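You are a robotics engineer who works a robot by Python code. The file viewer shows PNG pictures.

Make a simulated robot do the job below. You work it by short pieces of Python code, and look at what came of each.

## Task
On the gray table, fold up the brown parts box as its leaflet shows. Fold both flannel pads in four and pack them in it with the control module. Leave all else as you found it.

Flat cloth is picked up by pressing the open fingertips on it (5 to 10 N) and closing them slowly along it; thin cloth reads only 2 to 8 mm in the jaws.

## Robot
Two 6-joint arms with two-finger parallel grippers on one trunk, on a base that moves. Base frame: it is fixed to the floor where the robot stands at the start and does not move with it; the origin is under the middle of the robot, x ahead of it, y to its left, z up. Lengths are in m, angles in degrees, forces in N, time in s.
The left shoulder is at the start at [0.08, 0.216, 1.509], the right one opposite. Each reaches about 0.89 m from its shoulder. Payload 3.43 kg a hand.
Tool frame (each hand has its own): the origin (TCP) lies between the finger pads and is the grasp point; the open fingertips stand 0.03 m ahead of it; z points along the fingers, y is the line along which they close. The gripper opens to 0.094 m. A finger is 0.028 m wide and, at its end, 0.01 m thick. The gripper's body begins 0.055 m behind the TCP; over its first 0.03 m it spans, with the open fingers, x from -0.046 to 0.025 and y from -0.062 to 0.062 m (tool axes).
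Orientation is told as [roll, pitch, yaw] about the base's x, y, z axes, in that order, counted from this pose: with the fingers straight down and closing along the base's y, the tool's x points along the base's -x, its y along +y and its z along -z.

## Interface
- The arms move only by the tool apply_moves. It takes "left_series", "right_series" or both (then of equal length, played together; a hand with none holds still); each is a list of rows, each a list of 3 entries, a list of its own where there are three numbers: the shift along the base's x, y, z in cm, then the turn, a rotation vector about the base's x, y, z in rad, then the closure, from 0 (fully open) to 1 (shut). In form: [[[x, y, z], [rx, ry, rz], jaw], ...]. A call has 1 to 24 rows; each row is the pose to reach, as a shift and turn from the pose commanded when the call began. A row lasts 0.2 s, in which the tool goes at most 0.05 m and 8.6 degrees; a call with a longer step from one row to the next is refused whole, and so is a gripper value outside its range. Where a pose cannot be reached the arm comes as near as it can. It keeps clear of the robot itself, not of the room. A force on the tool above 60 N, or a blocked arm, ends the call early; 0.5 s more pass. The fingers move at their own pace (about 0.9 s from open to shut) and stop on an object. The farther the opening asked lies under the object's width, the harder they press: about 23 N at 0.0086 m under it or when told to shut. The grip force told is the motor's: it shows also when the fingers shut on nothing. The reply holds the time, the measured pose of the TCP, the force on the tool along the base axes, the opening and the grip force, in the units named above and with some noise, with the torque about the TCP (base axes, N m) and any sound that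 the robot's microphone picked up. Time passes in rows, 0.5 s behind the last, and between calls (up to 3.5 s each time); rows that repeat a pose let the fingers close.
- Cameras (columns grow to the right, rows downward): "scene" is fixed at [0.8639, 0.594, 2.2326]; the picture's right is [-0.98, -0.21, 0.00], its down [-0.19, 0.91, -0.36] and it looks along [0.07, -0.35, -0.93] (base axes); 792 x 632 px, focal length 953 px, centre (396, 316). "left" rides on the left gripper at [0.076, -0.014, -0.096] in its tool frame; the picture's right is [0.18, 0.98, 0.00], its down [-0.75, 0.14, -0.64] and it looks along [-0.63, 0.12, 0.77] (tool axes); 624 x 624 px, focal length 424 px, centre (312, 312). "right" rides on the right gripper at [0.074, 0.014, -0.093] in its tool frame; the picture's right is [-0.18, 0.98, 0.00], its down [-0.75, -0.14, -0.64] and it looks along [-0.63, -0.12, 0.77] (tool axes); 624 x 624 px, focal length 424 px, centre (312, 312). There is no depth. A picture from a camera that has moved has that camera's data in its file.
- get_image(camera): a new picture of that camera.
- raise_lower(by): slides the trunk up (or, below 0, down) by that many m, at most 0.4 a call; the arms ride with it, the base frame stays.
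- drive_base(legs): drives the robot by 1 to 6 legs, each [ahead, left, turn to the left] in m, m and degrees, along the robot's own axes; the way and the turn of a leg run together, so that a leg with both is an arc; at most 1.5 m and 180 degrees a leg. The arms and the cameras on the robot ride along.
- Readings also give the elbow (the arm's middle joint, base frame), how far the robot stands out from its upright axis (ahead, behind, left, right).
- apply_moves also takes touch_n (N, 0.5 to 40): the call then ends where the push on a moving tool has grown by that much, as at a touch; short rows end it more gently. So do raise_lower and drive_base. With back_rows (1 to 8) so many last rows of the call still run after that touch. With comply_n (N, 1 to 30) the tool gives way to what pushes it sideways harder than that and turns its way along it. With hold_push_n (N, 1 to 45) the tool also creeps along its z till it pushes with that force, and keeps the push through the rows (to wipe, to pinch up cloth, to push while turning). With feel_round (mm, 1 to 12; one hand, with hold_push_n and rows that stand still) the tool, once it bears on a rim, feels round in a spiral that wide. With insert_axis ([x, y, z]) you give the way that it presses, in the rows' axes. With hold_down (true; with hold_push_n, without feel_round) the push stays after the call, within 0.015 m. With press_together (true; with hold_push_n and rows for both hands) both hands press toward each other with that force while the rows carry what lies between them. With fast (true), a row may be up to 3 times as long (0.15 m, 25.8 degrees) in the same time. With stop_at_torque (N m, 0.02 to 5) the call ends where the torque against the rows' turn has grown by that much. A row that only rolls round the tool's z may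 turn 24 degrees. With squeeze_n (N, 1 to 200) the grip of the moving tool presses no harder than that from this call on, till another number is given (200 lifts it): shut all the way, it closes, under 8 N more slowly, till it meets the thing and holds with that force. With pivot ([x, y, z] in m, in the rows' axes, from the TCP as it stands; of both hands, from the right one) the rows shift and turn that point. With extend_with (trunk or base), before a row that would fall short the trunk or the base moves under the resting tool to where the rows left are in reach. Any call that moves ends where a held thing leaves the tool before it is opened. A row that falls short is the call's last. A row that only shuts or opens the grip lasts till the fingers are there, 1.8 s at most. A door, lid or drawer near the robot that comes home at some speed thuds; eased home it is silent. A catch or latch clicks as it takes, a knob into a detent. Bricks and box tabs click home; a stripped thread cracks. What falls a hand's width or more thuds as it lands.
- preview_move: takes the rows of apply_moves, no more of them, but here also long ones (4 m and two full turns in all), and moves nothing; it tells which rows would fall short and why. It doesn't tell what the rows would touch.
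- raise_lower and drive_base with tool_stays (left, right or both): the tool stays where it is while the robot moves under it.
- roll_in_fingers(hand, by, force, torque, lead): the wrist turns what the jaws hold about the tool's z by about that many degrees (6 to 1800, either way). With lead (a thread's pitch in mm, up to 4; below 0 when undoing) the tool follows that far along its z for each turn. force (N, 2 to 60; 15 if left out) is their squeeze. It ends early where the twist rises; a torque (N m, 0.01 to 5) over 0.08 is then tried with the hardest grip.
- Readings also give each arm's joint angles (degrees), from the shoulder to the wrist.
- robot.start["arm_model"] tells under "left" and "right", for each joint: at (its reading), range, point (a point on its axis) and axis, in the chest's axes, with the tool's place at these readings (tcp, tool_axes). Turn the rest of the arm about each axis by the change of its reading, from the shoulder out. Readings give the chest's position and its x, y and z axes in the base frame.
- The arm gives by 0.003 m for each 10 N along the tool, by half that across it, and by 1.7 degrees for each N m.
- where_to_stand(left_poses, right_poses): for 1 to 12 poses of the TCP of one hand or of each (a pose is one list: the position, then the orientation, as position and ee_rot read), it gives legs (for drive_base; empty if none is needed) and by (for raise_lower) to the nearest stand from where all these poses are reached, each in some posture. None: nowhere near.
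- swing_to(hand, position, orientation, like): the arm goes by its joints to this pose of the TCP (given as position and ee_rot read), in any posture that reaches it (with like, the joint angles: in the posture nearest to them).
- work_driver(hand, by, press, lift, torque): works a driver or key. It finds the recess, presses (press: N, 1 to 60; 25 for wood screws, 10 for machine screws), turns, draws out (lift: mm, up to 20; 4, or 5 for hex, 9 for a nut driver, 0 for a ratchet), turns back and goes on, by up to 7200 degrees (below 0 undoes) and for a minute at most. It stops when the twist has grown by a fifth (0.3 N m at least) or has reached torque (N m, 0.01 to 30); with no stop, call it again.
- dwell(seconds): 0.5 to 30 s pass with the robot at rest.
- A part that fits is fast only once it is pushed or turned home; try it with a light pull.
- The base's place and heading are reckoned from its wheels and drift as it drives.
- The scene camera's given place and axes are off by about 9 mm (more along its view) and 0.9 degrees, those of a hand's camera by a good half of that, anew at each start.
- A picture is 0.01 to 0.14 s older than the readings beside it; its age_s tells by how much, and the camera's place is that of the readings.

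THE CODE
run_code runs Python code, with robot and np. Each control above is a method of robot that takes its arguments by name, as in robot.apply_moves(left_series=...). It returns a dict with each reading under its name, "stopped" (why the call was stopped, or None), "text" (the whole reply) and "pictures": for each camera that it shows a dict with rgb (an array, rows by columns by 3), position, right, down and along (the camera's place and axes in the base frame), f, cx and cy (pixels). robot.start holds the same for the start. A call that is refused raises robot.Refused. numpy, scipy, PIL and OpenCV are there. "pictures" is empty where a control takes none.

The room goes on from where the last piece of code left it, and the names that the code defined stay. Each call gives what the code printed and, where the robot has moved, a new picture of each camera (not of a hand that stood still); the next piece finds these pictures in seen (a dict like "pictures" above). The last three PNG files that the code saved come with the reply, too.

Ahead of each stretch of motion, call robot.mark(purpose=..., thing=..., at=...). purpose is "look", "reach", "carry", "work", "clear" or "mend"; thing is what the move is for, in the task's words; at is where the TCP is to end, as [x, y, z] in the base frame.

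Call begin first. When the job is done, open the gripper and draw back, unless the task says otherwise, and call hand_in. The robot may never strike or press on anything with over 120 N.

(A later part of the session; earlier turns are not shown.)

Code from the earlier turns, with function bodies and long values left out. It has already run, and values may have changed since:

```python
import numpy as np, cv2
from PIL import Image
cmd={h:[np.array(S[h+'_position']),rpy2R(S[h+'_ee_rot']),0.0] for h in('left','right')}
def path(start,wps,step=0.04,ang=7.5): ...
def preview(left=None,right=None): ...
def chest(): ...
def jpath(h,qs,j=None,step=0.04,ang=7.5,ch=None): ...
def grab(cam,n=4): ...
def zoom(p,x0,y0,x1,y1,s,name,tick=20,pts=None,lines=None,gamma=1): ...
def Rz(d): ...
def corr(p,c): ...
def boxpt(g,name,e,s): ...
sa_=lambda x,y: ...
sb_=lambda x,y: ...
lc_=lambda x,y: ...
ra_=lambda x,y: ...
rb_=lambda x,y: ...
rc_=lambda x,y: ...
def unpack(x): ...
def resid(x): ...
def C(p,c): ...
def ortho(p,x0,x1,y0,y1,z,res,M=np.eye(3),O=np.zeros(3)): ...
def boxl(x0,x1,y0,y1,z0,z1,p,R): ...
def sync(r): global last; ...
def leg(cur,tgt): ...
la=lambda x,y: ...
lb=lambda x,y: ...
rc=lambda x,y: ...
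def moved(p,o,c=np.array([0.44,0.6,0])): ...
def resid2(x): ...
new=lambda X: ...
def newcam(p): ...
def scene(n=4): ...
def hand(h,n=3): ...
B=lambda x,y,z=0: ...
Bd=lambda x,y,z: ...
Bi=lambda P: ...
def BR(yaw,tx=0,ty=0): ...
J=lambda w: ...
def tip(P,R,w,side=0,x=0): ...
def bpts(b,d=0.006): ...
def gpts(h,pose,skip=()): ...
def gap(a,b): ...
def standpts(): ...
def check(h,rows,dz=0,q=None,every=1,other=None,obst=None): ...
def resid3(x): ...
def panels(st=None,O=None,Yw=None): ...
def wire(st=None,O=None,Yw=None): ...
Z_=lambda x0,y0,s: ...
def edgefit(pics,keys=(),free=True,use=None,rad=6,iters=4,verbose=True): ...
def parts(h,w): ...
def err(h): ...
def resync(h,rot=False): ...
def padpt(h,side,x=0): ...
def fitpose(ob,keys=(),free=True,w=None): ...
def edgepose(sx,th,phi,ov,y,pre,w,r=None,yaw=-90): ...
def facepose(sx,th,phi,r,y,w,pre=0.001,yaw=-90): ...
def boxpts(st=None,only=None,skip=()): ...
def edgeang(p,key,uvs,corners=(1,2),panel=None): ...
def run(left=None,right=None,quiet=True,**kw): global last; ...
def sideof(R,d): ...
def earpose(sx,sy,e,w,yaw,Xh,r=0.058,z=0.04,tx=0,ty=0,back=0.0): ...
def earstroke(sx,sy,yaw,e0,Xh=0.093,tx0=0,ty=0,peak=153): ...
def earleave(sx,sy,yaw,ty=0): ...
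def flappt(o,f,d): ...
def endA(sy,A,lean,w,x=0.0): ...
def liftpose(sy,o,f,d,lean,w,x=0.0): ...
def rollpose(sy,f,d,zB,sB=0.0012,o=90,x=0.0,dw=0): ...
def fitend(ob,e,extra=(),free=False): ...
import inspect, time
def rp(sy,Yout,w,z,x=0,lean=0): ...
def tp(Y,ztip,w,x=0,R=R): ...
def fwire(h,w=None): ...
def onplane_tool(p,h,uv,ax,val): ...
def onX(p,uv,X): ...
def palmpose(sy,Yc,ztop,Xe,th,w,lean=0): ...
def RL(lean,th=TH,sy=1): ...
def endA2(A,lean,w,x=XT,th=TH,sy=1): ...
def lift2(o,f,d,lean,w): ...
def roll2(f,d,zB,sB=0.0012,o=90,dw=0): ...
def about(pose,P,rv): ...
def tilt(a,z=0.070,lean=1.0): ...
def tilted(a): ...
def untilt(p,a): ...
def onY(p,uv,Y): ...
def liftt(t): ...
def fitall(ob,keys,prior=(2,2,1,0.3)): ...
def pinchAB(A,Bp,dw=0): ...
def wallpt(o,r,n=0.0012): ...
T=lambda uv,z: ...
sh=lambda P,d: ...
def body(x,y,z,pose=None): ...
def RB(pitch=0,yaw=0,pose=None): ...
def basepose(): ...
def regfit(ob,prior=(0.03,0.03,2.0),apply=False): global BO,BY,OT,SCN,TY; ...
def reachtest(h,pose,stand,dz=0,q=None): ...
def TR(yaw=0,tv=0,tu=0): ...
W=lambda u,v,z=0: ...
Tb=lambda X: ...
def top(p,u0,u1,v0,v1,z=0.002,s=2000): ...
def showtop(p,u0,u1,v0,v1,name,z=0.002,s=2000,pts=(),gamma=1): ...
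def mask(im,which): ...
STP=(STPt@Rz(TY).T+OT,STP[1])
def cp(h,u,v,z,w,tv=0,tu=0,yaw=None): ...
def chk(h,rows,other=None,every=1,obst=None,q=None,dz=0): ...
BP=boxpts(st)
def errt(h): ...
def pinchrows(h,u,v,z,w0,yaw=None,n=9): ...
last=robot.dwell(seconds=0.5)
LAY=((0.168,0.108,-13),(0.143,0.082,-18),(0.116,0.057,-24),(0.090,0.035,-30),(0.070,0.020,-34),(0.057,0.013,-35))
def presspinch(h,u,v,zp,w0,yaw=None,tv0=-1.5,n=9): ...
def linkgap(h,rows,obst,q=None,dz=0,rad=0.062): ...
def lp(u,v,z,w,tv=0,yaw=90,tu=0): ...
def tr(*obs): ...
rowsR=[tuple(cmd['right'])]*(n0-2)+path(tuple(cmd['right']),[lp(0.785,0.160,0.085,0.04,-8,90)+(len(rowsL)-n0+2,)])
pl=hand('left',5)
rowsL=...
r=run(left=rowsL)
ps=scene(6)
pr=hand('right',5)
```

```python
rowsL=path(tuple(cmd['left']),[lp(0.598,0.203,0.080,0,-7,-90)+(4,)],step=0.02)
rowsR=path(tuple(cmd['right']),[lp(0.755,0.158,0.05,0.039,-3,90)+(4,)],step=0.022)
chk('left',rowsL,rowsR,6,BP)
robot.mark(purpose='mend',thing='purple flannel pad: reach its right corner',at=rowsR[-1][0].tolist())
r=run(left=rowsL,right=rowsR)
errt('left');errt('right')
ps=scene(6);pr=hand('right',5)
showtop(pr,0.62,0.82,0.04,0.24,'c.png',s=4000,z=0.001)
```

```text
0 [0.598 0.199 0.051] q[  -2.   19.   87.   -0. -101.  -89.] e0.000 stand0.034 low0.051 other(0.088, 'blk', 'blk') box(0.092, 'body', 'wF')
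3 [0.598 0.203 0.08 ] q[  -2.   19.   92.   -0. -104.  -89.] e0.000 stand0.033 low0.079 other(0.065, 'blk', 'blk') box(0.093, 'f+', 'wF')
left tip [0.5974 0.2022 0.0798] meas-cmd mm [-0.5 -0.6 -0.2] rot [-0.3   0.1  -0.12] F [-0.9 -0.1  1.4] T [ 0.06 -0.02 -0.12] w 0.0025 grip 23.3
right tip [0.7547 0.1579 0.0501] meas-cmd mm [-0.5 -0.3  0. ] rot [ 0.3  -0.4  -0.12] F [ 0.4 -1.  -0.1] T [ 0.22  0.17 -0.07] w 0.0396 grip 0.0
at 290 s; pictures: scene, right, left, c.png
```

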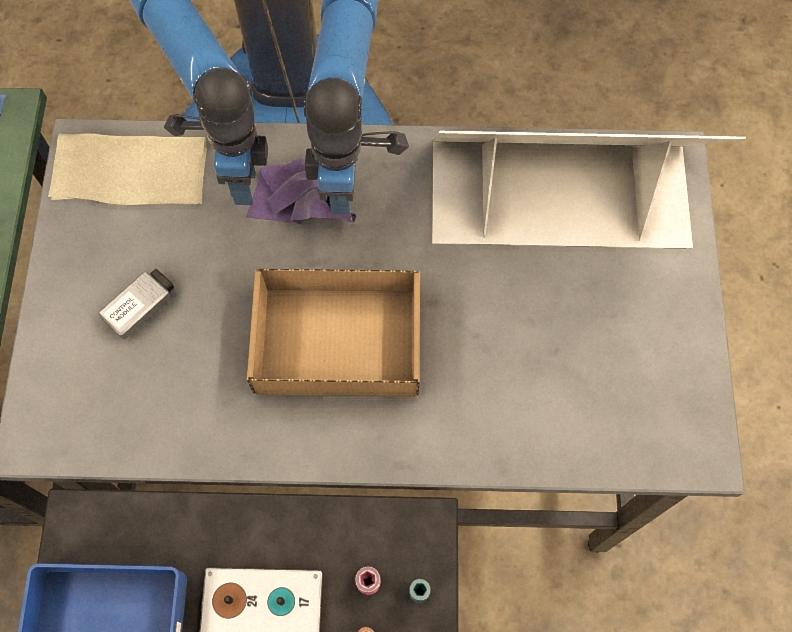

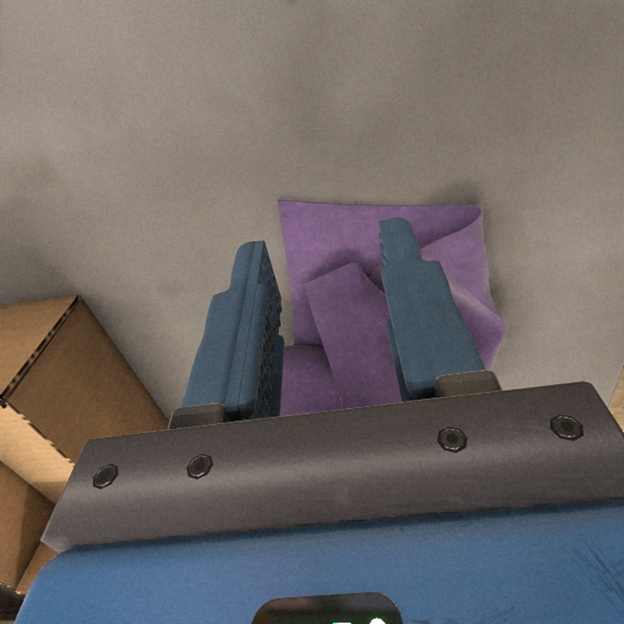

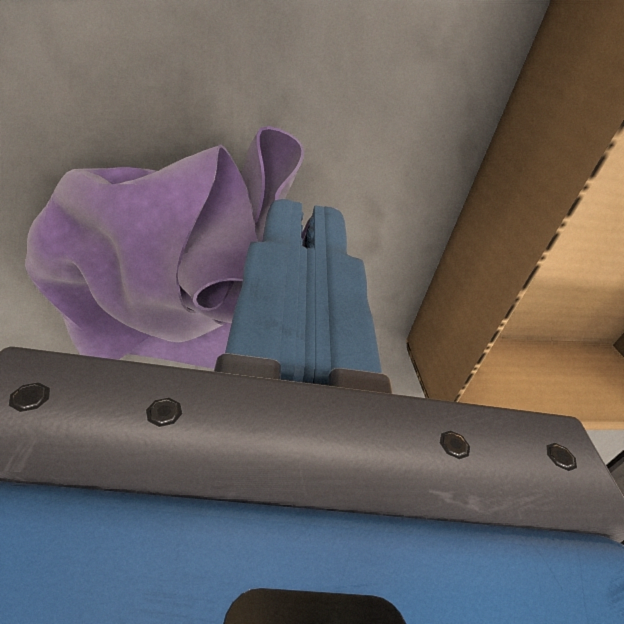

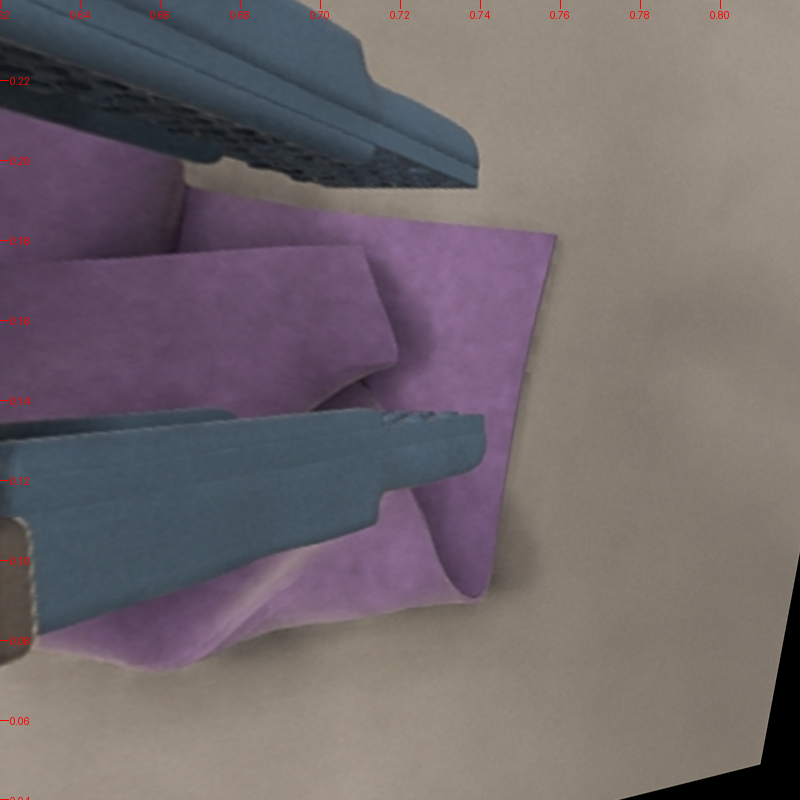

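```python
rowsR=[lp(0.750,0.154,0.036,0.039,-2,83)]+presspinch('right',0.747,0.152,-0.003,0.039,yaw=80,tv0=-1,n=6)
rowsR+=[lp(0.747,0.152,z,0,0,80) for z in(0.002,0.007,0.014)]+[lp(0.752,0.160,0.030,0,-2,82),lp(0.760,0.175,0.050,0,-4,85),lp(0.768,0.192,0.070,0,-6,88)]
chk('right',rowsR,tuple(cmd['left']),6)
robot.mark(purpose='mend',thing='purple flannel pad: pinch its right corner',at=rowsR[-7][0].tolist())
r=run(right=rowsR)
errt('left');errt('right');print(r['t'])
ps=scene(6);zoom(ps,210,120,380,260,5,'a.png',gamma=0.7)
```

```text
0 [0.75  0.154 0.036] q[-32.  25.  74.  -1. -98. -51.] e0.000 stand0.238 low0.035 other(0.063, 'blk', 'blk')
6 [ 0.747  0.152 -0.003] q[-31.  27.  65.   0. -92. -48.] e0.000 stand0.236 low-0.003 other(0.067, 'wrist', 'blk')
12 [ 0.747  0.152 -0.003] q[-31.  27.  65.   0. -92. -48.] e0.000 stand0.236 low-0.003 other(0.067, 'wrist', 'blk')
18 [0.752 0.16  0.03 ] q[-31.  26.  72.  -1. -96. -51.] e0.000 stand0.24 low0.030 other(0.064, 'blk', 'blk')
20 [0.768 0.192 0.07 ] q[-29.  27.  77.  -3. -99. -60.] e0.000 stand0.257 low0.069 other(0.078, 'blk', 'blk')
left tip [0.5977 0.2029 0.0797] meas-cmd mm [-0.2  0.  -0.3] rot [-0.3   0.2  -0.12] F [-1.6 -0.4  1.7] T [ 0.   -0.16  0.03] w 0.0025 grip 23.3
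right tip [0.7684 0.1923 0.0699] meas-cmd mm [ 0.1  0.3 -0.1] rot [ 0.09 -0.41 -0.23] F [ 0.2 -1.2 -0.3] T [0.09 0.15 0.01] w 0.0025 grip 23.3
295.1
at 295 s; pictures: scene, right, a.png
```

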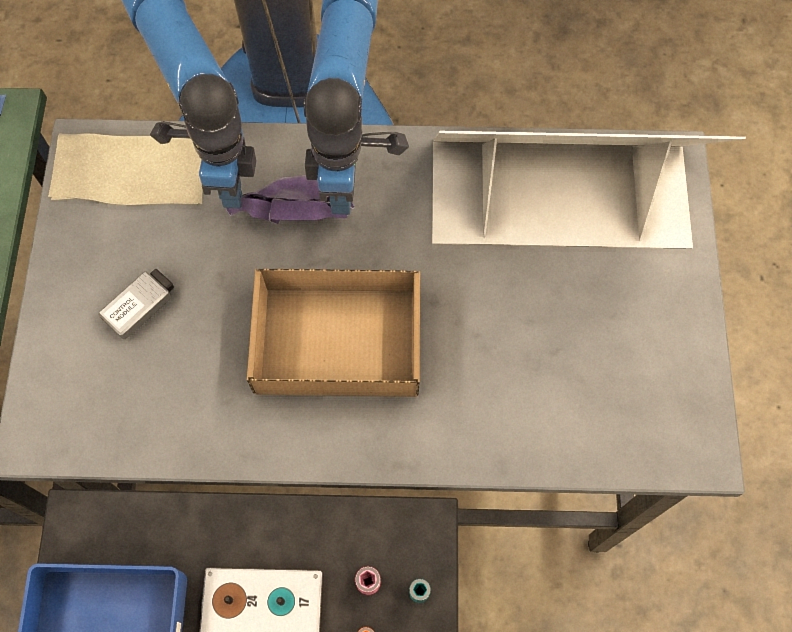

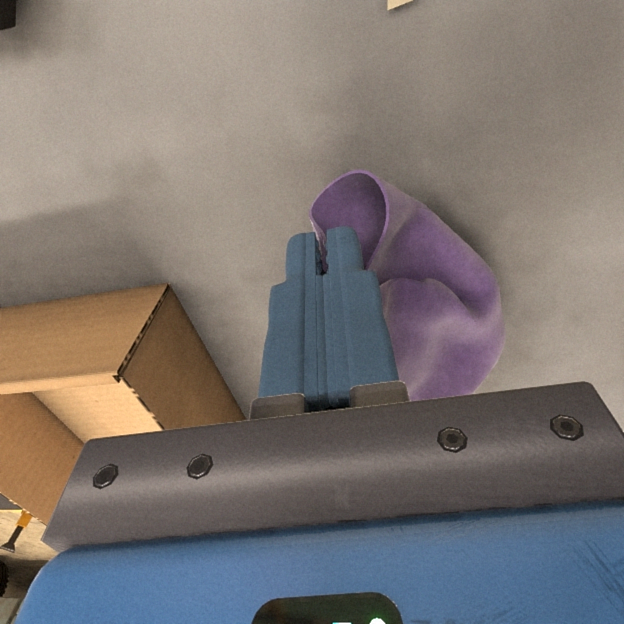

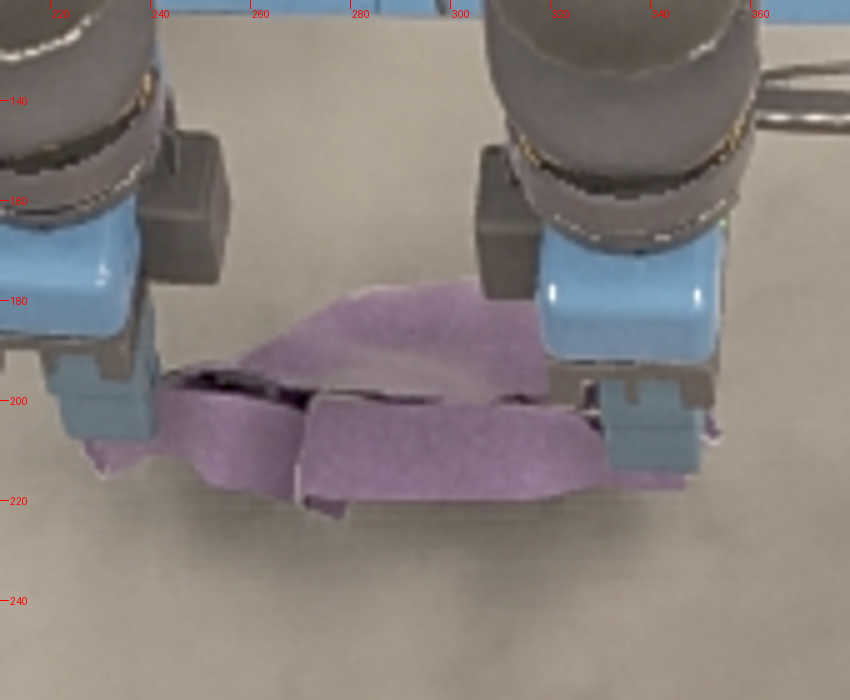

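```python
rowsL=path(tuple(cmd['left']),[lp(0.598,0.222,0.14,0,-13,-90)+(3,),lp(0.597,0.255,0.20,0,-20,-90)+(3,),lp(0.596,0.275,0.245,0,-24,-90)+(2,)])
rowsR=path(tuple(cmd['right']),[lp(0.800,0.220,0.138,0,-13,90)+(3,),lp(0.817,0.255,0.20,0,-20,90)+(3,),lp(0.821,0.275,0.245,0,-24,90)+(2,)])
chk('left',rowsL,rowsR,2);chk('right',rowsR,rowsL,7);print(linkgap('left',rowsL,STP))
robot.mark(purpose='mend',thing='purple flannel pad: hang it flat',at=rowsR[-1][0].tolist())
r=run(left=rowsL,right=rowsR)
errt('left');errt('right');print(r['t'])
ps=scene(6);zoom(ps,160,100,400,300,4.4,'a.png',gamma=0.7)
```

```text
0 [0.598 0.209 0.1  ] q[  -2.   19.   95.   -0. -105.  -89.] e0.000 stand0.033 low0.098 other(0.088, 'blk', 'blk')
2 [0.598 0.222 0.14 ] q[  -2.   21.  100.   -0. -107.  -89.] e0.000 stand0.033 low0.138 other(0.11, 'blk', 'blk')
4 [0.597 0.244 0.18 ] q[  -2.   24.  102.   -0. -108.  -89.] e0.000 stand0.035 low0.177 other(0.122, 'blk', 'blk')
6 [0.596 0.265 0.222] q[  -1.   27.  103.   -1. -109.  -89.] e0.000 stand0.062 low0.219 other(0.13, 'blk', 'blk')
7 [0.596 0.275 0.245] q[  -1.   29.  104.   -1. -109.  -89.] e0.000 stand0.081 low0.241 other(0.133, 'blk', 'blk')
0 [0.779 0.201 0.093] q[ -28.   27.   81.   -4. -101.  -62.] e0.000 stand0.267 low0.091 other(0.088, 'blk', 'blk')
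7 [0.821 0.275 0.245] q[ -23.   34.   95.  -10. -107.  -72.] e0.000 stand0.318 low0.241 other(0.133, 'blk', 'blk')
0.071
left tip [0.5959 0.2745 0.2455] meas-cmd mm [ 0.  -0.4  0.5] rot [-0.1   0.2  -0.02] F [-0.4  0.5 -0.2] T [-0.02 -0.03 -0.19] w 0.0025 grip 22.9
right tip [0.8204 0.2752 0.2451] meas-cmd mm [-0.6  0.2  0.1] rot [ 0.1  -0.   -0.12] F [ 0.1 -0.7  0.7] T [ 0.1   0.05 -0.05] w 0.0025 grip 22.9
297.6
at 300 s; pictures: scene, right, left, a.png
```

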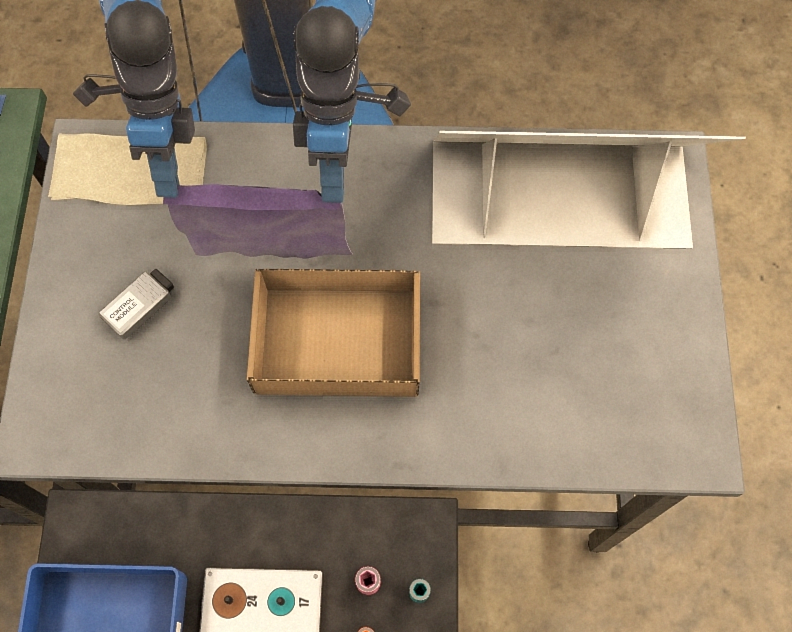

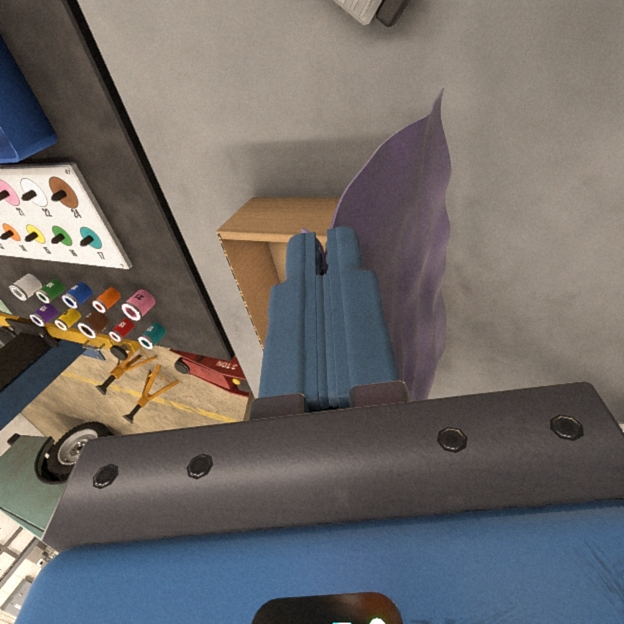

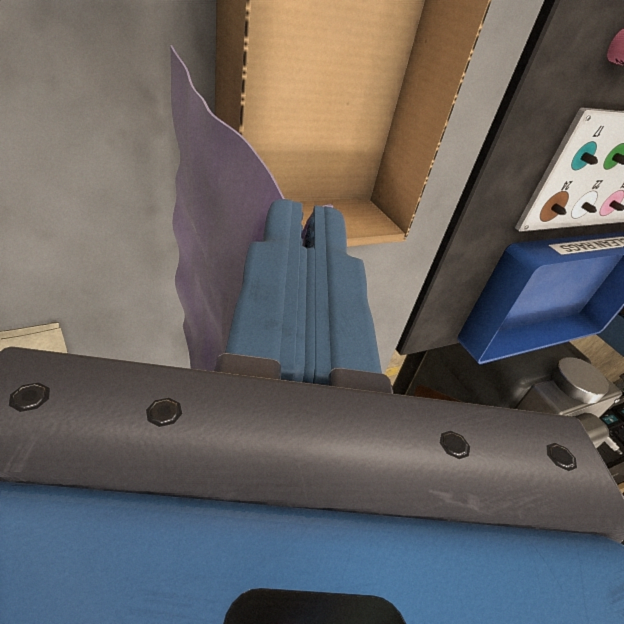

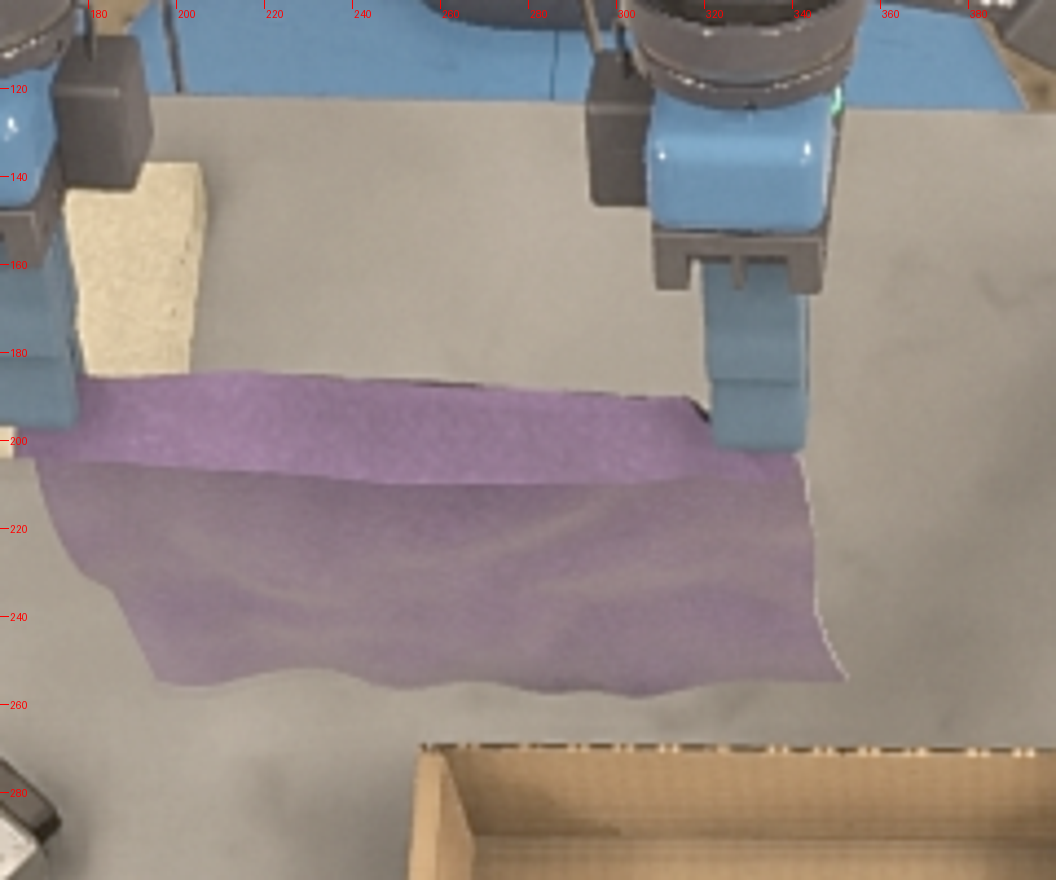

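```python
pl=hand('left',5);pr=hand('right',5)
print(tr((ps,(352.5,254.3)),(pl,(171,45))),tr((ps,(196,255)),(pr,(443,89))))
```

```text
(array([0.58 , 0.264, 0.044]), array([0.0015, 0.0015]), 0.202) (array([0.823, 0.271, 0.047]), array([0.0008, 0.0008]), 0.302)
at 300 s; pictures: none, as the robot has not moved
```

```python
import inspect
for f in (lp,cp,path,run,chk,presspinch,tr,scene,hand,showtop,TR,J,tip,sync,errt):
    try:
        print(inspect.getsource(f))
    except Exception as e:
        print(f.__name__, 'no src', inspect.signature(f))
ps=scene('s1'); pl=hand('left','l1'); pr=hand('right','r1')
```

```text
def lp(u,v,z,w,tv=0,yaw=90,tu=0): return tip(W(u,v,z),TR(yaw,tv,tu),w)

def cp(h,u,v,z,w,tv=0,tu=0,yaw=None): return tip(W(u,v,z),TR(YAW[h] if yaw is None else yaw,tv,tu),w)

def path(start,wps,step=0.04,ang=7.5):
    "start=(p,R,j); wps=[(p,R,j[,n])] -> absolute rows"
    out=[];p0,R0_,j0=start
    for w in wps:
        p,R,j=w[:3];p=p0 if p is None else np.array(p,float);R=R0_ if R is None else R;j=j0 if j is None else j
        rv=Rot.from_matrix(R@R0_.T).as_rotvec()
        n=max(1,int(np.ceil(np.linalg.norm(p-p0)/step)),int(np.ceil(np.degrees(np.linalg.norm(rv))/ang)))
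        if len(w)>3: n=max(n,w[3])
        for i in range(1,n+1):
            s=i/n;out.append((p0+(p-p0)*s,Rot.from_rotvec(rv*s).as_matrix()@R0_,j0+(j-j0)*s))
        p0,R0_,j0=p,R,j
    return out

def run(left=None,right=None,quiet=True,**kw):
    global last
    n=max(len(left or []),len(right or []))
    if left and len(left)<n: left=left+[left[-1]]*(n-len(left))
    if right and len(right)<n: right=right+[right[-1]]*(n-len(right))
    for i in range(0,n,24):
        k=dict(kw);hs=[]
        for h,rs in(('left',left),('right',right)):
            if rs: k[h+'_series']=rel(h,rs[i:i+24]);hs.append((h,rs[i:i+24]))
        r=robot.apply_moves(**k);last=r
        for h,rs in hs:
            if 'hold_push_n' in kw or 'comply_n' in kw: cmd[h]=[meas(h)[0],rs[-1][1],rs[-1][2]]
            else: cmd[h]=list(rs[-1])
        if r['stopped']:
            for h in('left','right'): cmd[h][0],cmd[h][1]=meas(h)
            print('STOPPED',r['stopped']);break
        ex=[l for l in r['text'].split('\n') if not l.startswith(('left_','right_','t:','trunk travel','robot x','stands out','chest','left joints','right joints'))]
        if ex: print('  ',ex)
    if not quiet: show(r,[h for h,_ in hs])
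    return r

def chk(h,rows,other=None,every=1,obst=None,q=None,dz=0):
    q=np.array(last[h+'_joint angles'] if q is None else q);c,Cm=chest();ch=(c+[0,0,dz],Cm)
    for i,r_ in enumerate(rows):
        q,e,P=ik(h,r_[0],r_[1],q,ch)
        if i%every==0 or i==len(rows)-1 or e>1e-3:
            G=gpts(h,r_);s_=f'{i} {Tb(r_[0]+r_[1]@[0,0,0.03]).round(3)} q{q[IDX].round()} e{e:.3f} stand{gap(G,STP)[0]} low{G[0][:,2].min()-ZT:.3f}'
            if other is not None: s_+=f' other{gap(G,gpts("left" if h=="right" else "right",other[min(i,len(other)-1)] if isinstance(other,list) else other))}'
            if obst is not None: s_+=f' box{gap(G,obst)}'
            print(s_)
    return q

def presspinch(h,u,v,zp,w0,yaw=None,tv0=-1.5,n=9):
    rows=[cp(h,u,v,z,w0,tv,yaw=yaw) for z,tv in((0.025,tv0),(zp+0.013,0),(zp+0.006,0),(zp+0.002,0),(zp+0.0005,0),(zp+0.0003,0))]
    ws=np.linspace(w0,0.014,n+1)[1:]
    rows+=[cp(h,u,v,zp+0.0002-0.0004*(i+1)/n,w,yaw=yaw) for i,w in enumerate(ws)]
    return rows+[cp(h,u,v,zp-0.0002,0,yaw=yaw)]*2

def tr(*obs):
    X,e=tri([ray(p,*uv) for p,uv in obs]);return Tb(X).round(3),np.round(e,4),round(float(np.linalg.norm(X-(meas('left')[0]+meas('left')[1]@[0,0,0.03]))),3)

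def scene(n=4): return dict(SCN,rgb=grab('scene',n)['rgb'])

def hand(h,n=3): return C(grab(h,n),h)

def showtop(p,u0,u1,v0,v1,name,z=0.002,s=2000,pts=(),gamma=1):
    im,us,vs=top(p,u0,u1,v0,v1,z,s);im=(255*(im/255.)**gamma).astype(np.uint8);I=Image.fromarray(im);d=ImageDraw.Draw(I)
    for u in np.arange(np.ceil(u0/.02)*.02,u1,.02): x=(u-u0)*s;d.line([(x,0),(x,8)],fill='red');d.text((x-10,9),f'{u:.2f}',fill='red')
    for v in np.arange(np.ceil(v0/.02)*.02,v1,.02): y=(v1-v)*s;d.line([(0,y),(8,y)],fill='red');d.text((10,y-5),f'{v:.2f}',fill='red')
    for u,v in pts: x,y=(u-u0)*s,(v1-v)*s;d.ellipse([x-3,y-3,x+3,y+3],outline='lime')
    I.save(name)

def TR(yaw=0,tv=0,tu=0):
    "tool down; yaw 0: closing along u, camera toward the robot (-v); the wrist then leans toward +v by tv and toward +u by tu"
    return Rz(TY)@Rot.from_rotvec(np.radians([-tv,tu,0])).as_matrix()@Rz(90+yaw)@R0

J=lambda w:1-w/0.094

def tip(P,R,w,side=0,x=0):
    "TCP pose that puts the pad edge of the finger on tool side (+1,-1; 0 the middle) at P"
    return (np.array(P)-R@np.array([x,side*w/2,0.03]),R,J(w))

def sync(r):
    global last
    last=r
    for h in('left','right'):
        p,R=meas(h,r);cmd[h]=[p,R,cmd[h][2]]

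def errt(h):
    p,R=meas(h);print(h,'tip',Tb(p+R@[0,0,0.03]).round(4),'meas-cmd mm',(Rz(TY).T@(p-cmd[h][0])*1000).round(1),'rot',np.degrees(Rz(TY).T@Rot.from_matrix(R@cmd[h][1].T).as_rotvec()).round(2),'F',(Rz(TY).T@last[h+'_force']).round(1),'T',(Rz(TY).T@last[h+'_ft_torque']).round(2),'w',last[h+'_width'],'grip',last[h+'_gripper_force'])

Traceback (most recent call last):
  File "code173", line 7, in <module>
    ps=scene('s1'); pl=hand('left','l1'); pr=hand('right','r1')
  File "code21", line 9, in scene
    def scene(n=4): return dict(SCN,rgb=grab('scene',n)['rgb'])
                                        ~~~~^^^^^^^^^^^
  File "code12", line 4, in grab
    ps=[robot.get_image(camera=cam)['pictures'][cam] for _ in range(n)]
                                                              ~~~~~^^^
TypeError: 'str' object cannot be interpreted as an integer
at 300 s; pictures: none, as the robot has not moved
```

```python
ps=scene(); pl=hand('left'); pr=hand('right')
Image.fromarray(ps['rgb'].astype(np.uint8)).resize((1188,948)).save('s1.png')
Image.fromarray(np.hstack([pl['rgb'],pr['rgb']]).astype(np.uint8)).save('lr.png')
errt('left');errt('right')
print(last['left_joint angles'],last['right_joint angles'])
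```

```text
left tip [0.5959 0.2745 0.2455] meas-cmd mm [ 0.  -0.4  0.5] rot [-0.1   0.2  -0.02] F [-0.4  0.5 -0.2] T [-0.02 -0.03 -0.19] w 0.0025 grip 22.9
right tip [0.8204 0.2752 0.2451] meas-cmd mm [-0.6  0.2  0.1] rot [ 0.1  -0.   -0.12] F [ 0.1 -0.7  0.7] T [ 0.1   0.05 -0.05] w 0.0025 grip 22.9
[-1.5, 29.2, 0.0, 104.1, -0.8, -109.5, -89.1] [-22.8, 34.2, 0.0, 94.9, -9.6, -106.5, -71.5]
at 300 s; pictures: s1.png, lr.png
```

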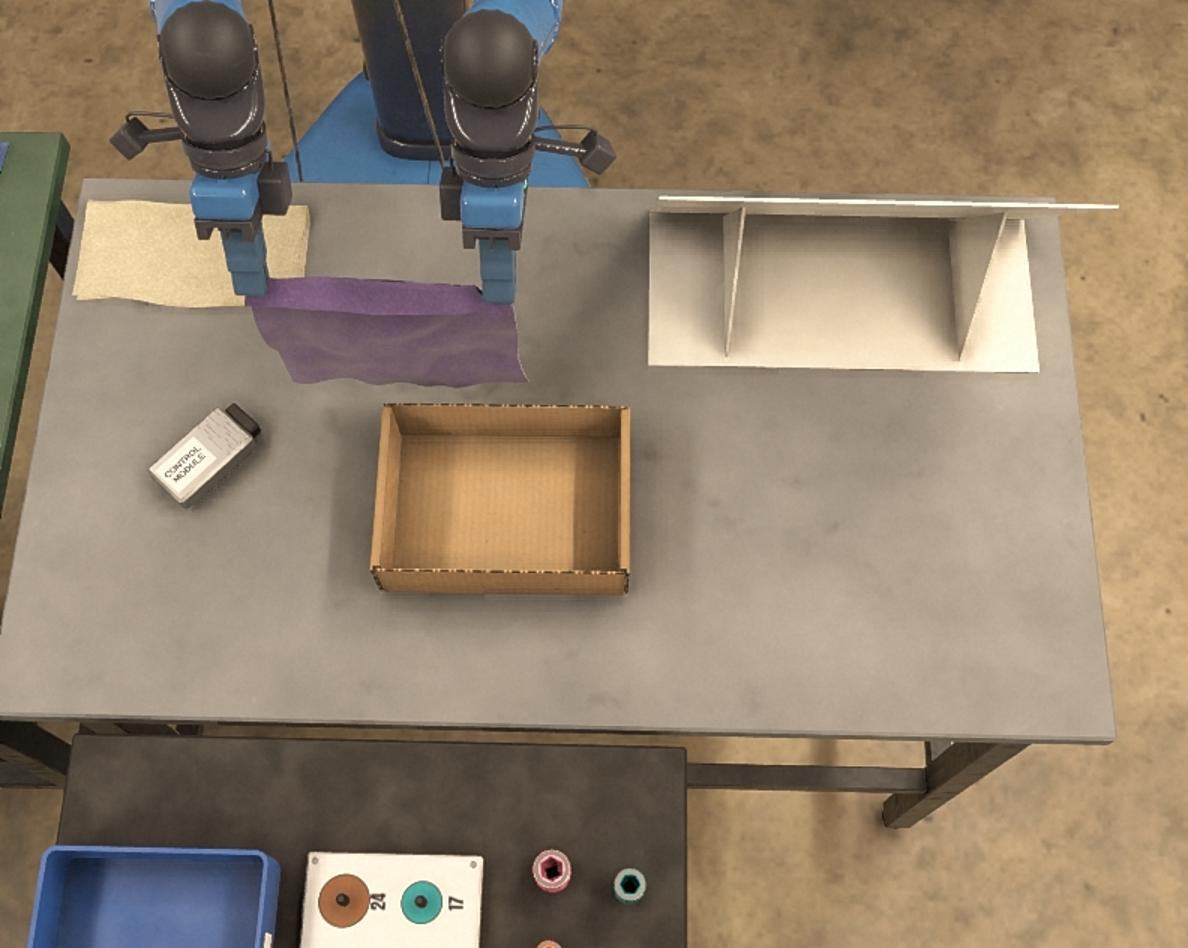

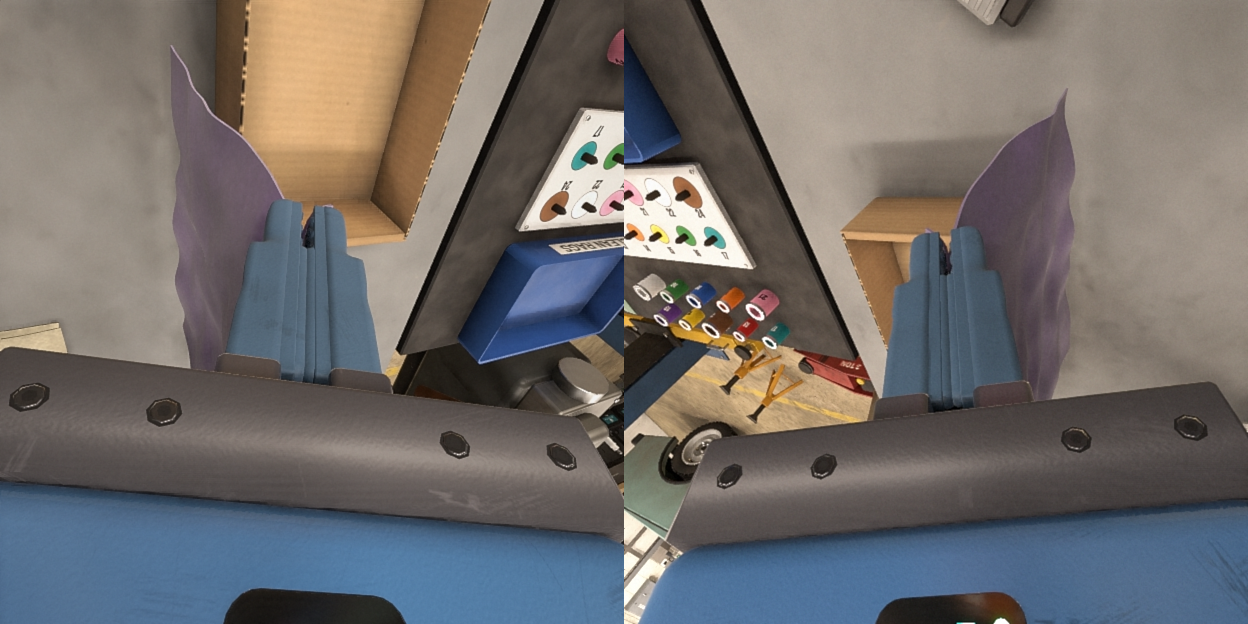

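```python
pl=hand('left',8); pr=hand('right',8); ps=scene(10)
zoom(pl,150,30,370,390,3,'a.png',gamma=0.7)
zoom(pr,270,70,490,410,3,'b.png',gamma=0.7)
zoom(ps,140,160,380,280,5,'c.png',gamma=0.7)
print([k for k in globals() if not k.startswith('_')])
```

```text
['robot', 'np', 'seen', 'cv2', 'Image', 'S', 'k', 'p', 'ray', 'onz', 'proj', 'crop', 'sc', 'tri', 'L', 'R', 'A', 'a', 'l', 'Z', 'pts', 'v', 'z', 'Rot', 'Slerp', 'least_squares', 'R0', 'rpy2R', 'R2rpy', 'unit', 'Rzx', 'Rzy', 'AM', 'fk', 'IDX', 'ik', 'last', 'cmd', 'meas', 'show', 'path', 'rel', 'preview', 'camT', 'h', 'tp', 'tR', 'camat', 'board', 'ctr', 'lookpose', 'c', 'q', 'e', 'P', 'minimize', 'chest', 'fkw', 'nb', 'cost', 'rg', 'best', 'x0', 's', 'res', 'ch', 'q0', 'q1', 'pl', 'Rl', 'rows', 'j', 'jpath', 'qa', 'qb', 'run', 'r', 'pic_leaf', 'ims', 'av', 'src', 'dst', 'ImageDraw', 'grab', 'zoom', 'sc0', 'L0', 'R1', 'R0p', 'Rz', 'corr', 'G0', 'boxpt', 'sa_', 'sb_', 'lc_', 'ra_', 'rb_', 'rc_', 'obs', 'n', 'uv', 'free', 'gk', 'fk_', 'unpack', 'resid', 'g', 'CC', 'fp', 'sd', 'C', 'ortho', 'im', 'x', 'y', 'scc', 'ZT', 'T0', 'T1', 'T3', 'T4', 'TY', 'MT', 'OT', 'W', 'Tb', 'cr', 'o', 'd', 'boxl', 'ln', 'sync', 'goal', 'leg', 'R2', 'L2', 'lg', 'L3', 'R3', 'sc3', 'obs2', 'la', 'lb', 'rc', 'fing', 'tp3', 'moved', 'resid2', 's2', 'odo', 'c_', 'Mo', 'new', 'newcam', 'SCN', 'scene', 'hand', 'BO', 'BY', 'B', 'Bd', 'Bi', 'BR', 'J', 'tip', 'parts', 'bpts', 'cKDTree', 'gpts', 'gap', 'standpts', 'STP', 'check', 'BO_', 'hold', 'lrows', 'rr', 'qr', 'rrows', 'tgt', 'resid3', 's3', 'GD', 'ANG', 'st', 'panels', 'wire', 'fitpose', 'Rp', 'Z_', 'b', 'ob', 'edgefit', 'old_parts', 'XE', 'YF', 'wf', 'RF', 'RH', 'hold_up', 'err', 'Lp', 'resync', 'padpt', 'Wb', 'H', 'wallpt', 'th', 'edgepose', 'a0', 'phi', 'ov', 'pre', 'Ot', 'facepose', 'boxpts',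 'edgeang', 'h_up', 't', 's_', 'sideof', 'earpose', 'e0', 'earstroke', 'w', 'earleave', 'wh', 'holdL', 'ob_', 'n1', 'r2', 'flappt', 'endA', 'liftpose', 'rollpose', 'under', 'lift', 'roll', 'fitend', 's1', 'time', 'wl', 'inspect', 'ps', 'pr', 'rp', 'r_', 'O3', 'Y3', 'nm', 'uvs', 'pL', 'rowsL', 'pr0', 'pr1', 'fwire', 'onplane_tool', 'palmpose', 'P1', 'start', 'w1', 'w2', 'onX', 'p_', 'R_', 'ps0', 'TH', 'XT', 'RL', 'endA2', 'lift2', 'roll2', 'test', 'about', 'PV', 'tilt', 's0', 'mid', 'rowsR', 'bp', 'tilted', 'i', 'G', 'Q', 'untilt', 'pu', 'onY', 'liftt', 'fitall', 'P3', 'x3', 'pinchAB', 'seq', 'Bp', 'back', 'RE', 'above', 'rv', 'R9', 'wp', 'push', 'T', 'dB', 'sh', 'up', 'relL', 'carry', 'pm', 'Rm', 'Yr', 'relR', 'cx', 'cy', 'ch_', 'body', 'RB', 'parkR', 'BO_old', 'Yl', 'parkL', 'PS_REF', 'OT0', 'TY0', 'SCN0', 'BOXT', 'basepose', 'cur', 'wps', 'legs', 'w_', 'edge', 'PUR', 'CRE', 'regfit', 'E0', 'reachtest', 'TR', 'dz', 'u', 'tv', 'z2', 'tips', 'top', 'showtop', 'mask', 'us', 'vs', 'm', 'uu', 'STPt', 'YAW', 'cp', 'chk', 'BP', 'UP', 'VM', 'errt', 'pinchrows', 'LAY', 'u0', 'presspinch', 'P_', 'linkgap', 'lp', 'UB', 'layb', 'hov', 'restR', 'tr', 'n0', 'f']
at 300 s; pictures: a.png, b.png, c.png
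```

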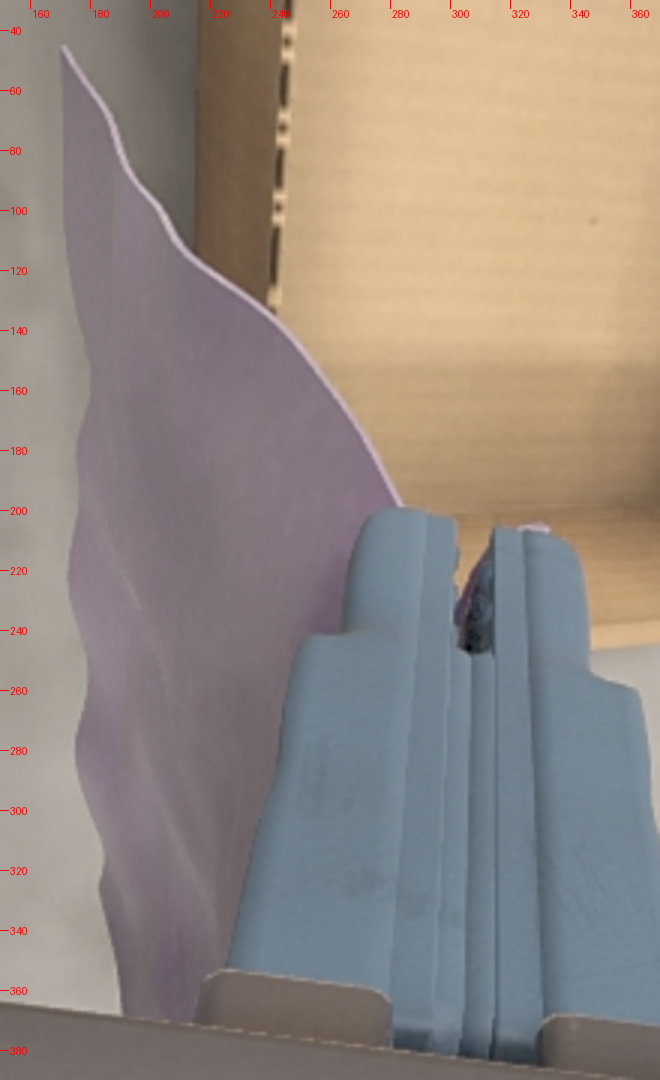

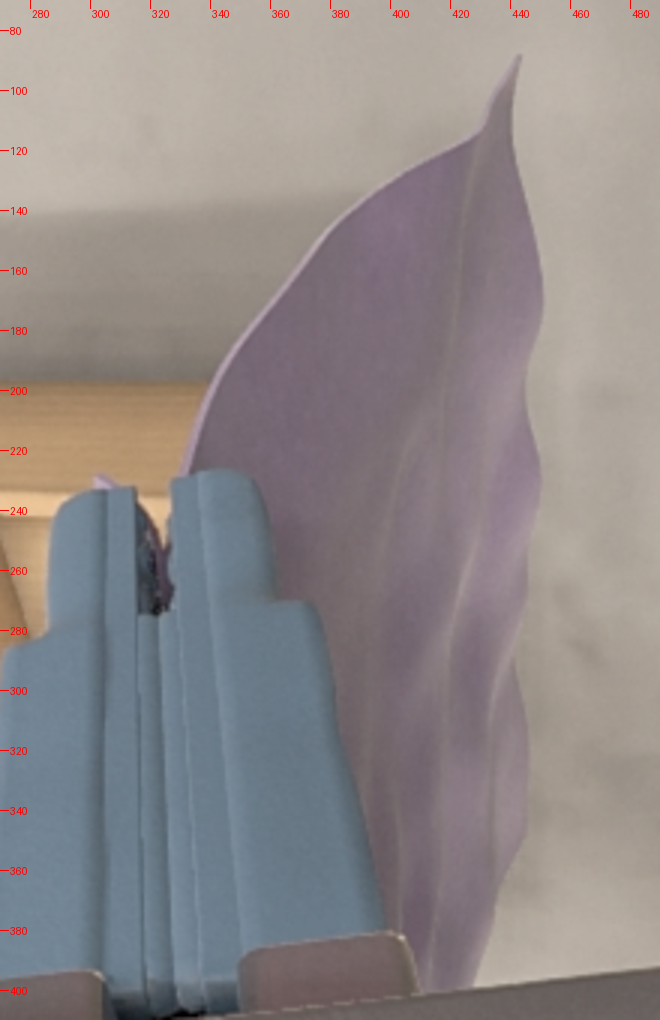

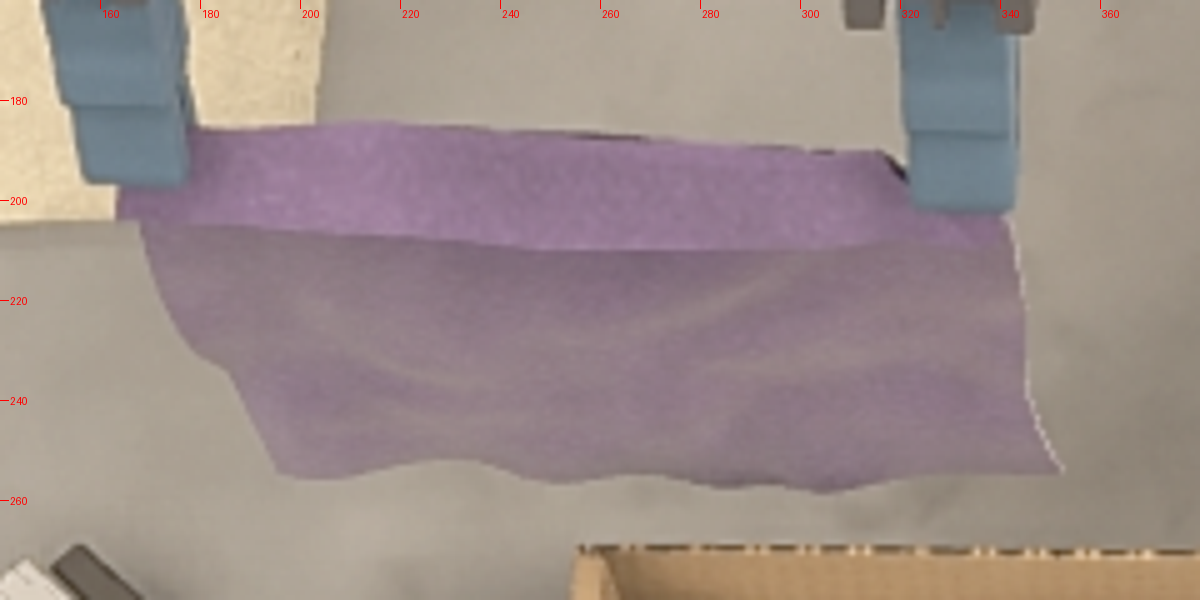

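```python
import os,glob
fs=sorted(glob.glob('*.png'),key=os.path.getmtime)
print(os.getcwd())
for f in fs[-25:]: print(f,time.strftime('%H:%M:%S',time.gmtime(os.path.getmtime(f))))
print(LAY)
print(last['text'])
```

```text
/workdir/runs/start0
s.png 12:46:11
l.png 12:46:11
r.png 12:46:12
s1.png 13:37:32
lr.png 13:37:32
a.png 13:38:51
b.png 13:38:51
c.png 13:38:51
((0.168, 0.108, -13), (0.143, 0.082, -18), (0.116, 0.057, -24), (0.09, 0.035, -30), (0.07, 0.02, -34), (0.057, 0.013, -35))
t: 297.6
left_position: [1.1418, 0.0111, 1.1241]
left_ee_rot: [23.9, 0.2, 9.7]
left_force: [-0.5, 0.4, -0.2]
left_ft_torque: [-0.02, -0.03, -0.19]
left_width: 0.0025
left_gripper_force: 22.9
left_joint angles: [-1.5, 29.2, 0.0, 104.1, -0.8, -109.5, -89.1]
left_elbow: [1.194, -0.324, 1.121]
right_position: [1.3628, 0.0496, 1.1237]
right_ee_rot: [-24.1, 0.0, -170.4]
right_force: [0.2, -0.7, 0.7]
right_ft_torque: [0.09, 0.07, -0.05]
right_width: 0.0025
right_gripper_force: 22.9
right_joint angles: [-22.8, 34.2, 0.0, 94.9, -9.6, -106.5, -71.5]
right_elbow: [1.523, -0.26, 1.14]
left joints allow a turn about the tool's z of: [80.0, -260.0]
right joints allow a turn about the tool's z of: [240.0, -100.0]
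trunk travel left (down, up): [-0.75, 0.09]
robot x, y, heading: [1.4539, -0.5746, 99.8]
stands out: [0.65, 0.41, 0.37, 0.36]
chest position: [1.4503, -0.5729, 1.4188]
chest axes: [[-0.1719, 0.9851, -0.0003], [-0.9851, -0.1719, -0.0001], [-0.0001, 0.0003, 1.0]]
at 300 s; pictures: none, as the robot has not moved
```

```python
UPp={'left':0.595,'right':0.820};YW={'left':-90,'right':90}
def both(wps,step=0.02):
    out={}
    for h in('left','right'):
        out[h]=[lp(UPp[h],v,z,w,tv=tv,yaw=YW[h]) for v,z,tv,w in wps]
    return out
wp1=[(0.278,0.228,-24,0),(0.279,0.210,-24,0),(0.270,0.195,-25,0),(0.252,0.178,-25,0),(0.232,0.159,-26,0),(0.212,0.140,-27,0),(0.192,0.121,-28,0),(0.174,0.104,-29,0),(0.162,0.092,-30,0)]
wp2=[(0.172,0.083,-30,0),(0.192,0.070,-30,0),(0.211,0.052,-30,0),(0.224,0.034,-30,0),(0.226,0.018,-28,0),(0.225,0.008,-22,0)]
A_=both(wp1+wp2)
for h in A_:
    print(h);chk(h,A_[h],obst=BP)
print(linkgap('left',A_['left'],STP))
preview(left=A_['left'],right=A_['right'])
```

```text
left
0 [0.595 0.278 0.228] q[  -1.   28.  102.   -0. -106.  -89.] e0.000 stand0.066 low0.224 box(0.156, 'f-', 'wF')
1 [0.595 0.279 0.21 ] q[  -1.   27.  101.   -0. -104.  -89.] e0.000 stand0.053 low0.206 box(0.138, 'f-', 'wF')
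2 [0.595 0.27  0.195] q[  -1.   24.  103.   -1. -101.  -89.] e0.000 stand0.039 low0.191 box(0.126, 'f-', 'wF')
3 [0.595 0.252 0.178] q[  -1.   20.  105.   -1. -100.  -89.] e0.000 stand0.031 low0.174 box(0.118, 'f+', 'wF')
4 [0.595 0.232 0.159] q[ -1.  15. 108.  -1. -97. -89.] e0.000 stand0.03 low0.155 box(0.111, 'f+', 'wF')
5 [0.595 0.212 0.14 ] q[ -2.  10. 111.  -1. -94. -89.] e0.000 stand0.031 low0.135 box(0.111, 'f+', 'wF')
6 [0.595 0.192 0.121] q[ -2.   5. 113.  -1. -90. -89.] e0.000 stand0.033 low0.116 box(0.117, 'f+', 'wF')
7 [0.595 0.174 0.104] q[ -2.   1. 114.  -1. -87. -89.] e0.000 stand0.037 low0.099 box(0.128, 'f+', 'wF')
8 [0.595 0.162 0.092] q[ -2.  -2. 115.  -1. -83. -88.] e0.000 stand0.041 low0.087 box(0.137, 'f+', 'wF')
9 [0.595 0.172 0.083] q[ -2.  -1. 112.  -1. -81. -89.] e0.000 stand0.034 low0.078 box(0.126, 'f+', 'wF')
10 [0.595 0.192 0.07 ] q[ -2.   2. 107.  -1. -79. -89.] e0.000 stand0.03 low0.065 box(0.105, 'f+', 'wF')
11 [0.595 0.211 0.052] q[ -2.   4. 101.  -1. -75. -89.] e0.000 stand0.03 low0.047 box(0.086, 'f+', 'wF')
12 [0.595 0.224 0.034] q[ -2.   6.  95.  -1. -71. -89.] e0.000 stand0.03 low0.029 box(0.073, 'f+', 'wF')
13 [0.595 0.226 0.018] q[ -2.   7.  92.  -1. -71. -89.] e0.000 stand0.033 low0.013 box(0.072, 'f+', 'wF')
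14 [0.595 0.225 0.008] q[ -1.  11.  87.  -0. -76. -89.] e0.000 stand0.039 low0.004 box(0.072, 'f+', 'wF')
right
0 [0.82  0.278 0.228] q[ -23.   33.   93.   -9. -104.  -71.] e0.000 stand0.315 low0.224 box(0.173, 'f+', 'oL')
1 [0.82  0.279 0.21 ] q[ -23.   32.   92.   -9. -101.  -71.] e0.000 stand0.313 low0.206 box(0.158, 'f+', 'oL')
2 [0.82  0.27  0.195] q[-23.  29.  93. -10. -99. -70.] e0.000 stand0.311 low0.191 box(0.148, 'f+', 'oL')
3 [0.82  0.252 0.178] q[-24.  26.  96. -10. -98. -69.] e0.000 stand0.309 low0.174 box(0.142, 'f-', 'oL')
4 [0.82  0.232 0.159] q[-25.  21.  99. -11. -96. -68.] e0.000 stand0.309 low0.155 box(0.137, 'f-', 'oL')
5 [0.82  0.212 0.14 ] q[-27.  17. 102. -12. -94. -67.] e0.000 stand0.309 low0.135 box(0.137, 'f-', 'oL')
6 [0.82  0.192 0.121] q[-28.  13. 104. -13. -91. -65.] e0.000 stand0.309 low0.116 box(0.143, 'f-', 'oL')
7 [0.82  0.174 0.104] q[-30.   9. 105. -14. -88. -63.] e0.000 stand0.309 low0.099 box(0.153, 'f-', 'oL')
8 [0.82  0.162 0.092] q[-31.   6. 106. -15. -86. -62.] e0.000 stand0.309 low0.087 box(0.161, 'f-', 'oL')
9 [0.82  0.172 0.083] q[-30.   7. 103. -15. -84. -62.] e0.000 stand0.309 low0.078 box(0.151, 'f-', 'oL')
10 [0.82  0.192 0.07 ] q[-29.   9.  98. -14. -80. -62.] e0.000 stand0.309 low0.065 box(0.134, 'f-', 'oL')
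11 [0.82  0.211 0.052] q[-27.  12.  91. -14. -76. -62.] e0.000 stand0.309 low0.047 box(0.119, 'f-', 'oL')
12 [0.82  0.224 0.034] q[-27.  13.  86. -14. -72. -62.] e0.000 stand0.31 low0.029 box(0.11, 'f-', 'oL')
13 [0.82  0.226 0.018] q[-26.  15.  82. -13. -71. -62.] e0.000 stand0.312 low0.013 box(0.109, 'f-', 'oL')
14 [0.82  0.225 0.008] q[-25.  18.  77.  -9. -75. -64.] e0.000 stand0.313 low0.004 box(0.101, 'body', 'oL')
0.068
every row is in reach
at 300 s; pictures: scene
```

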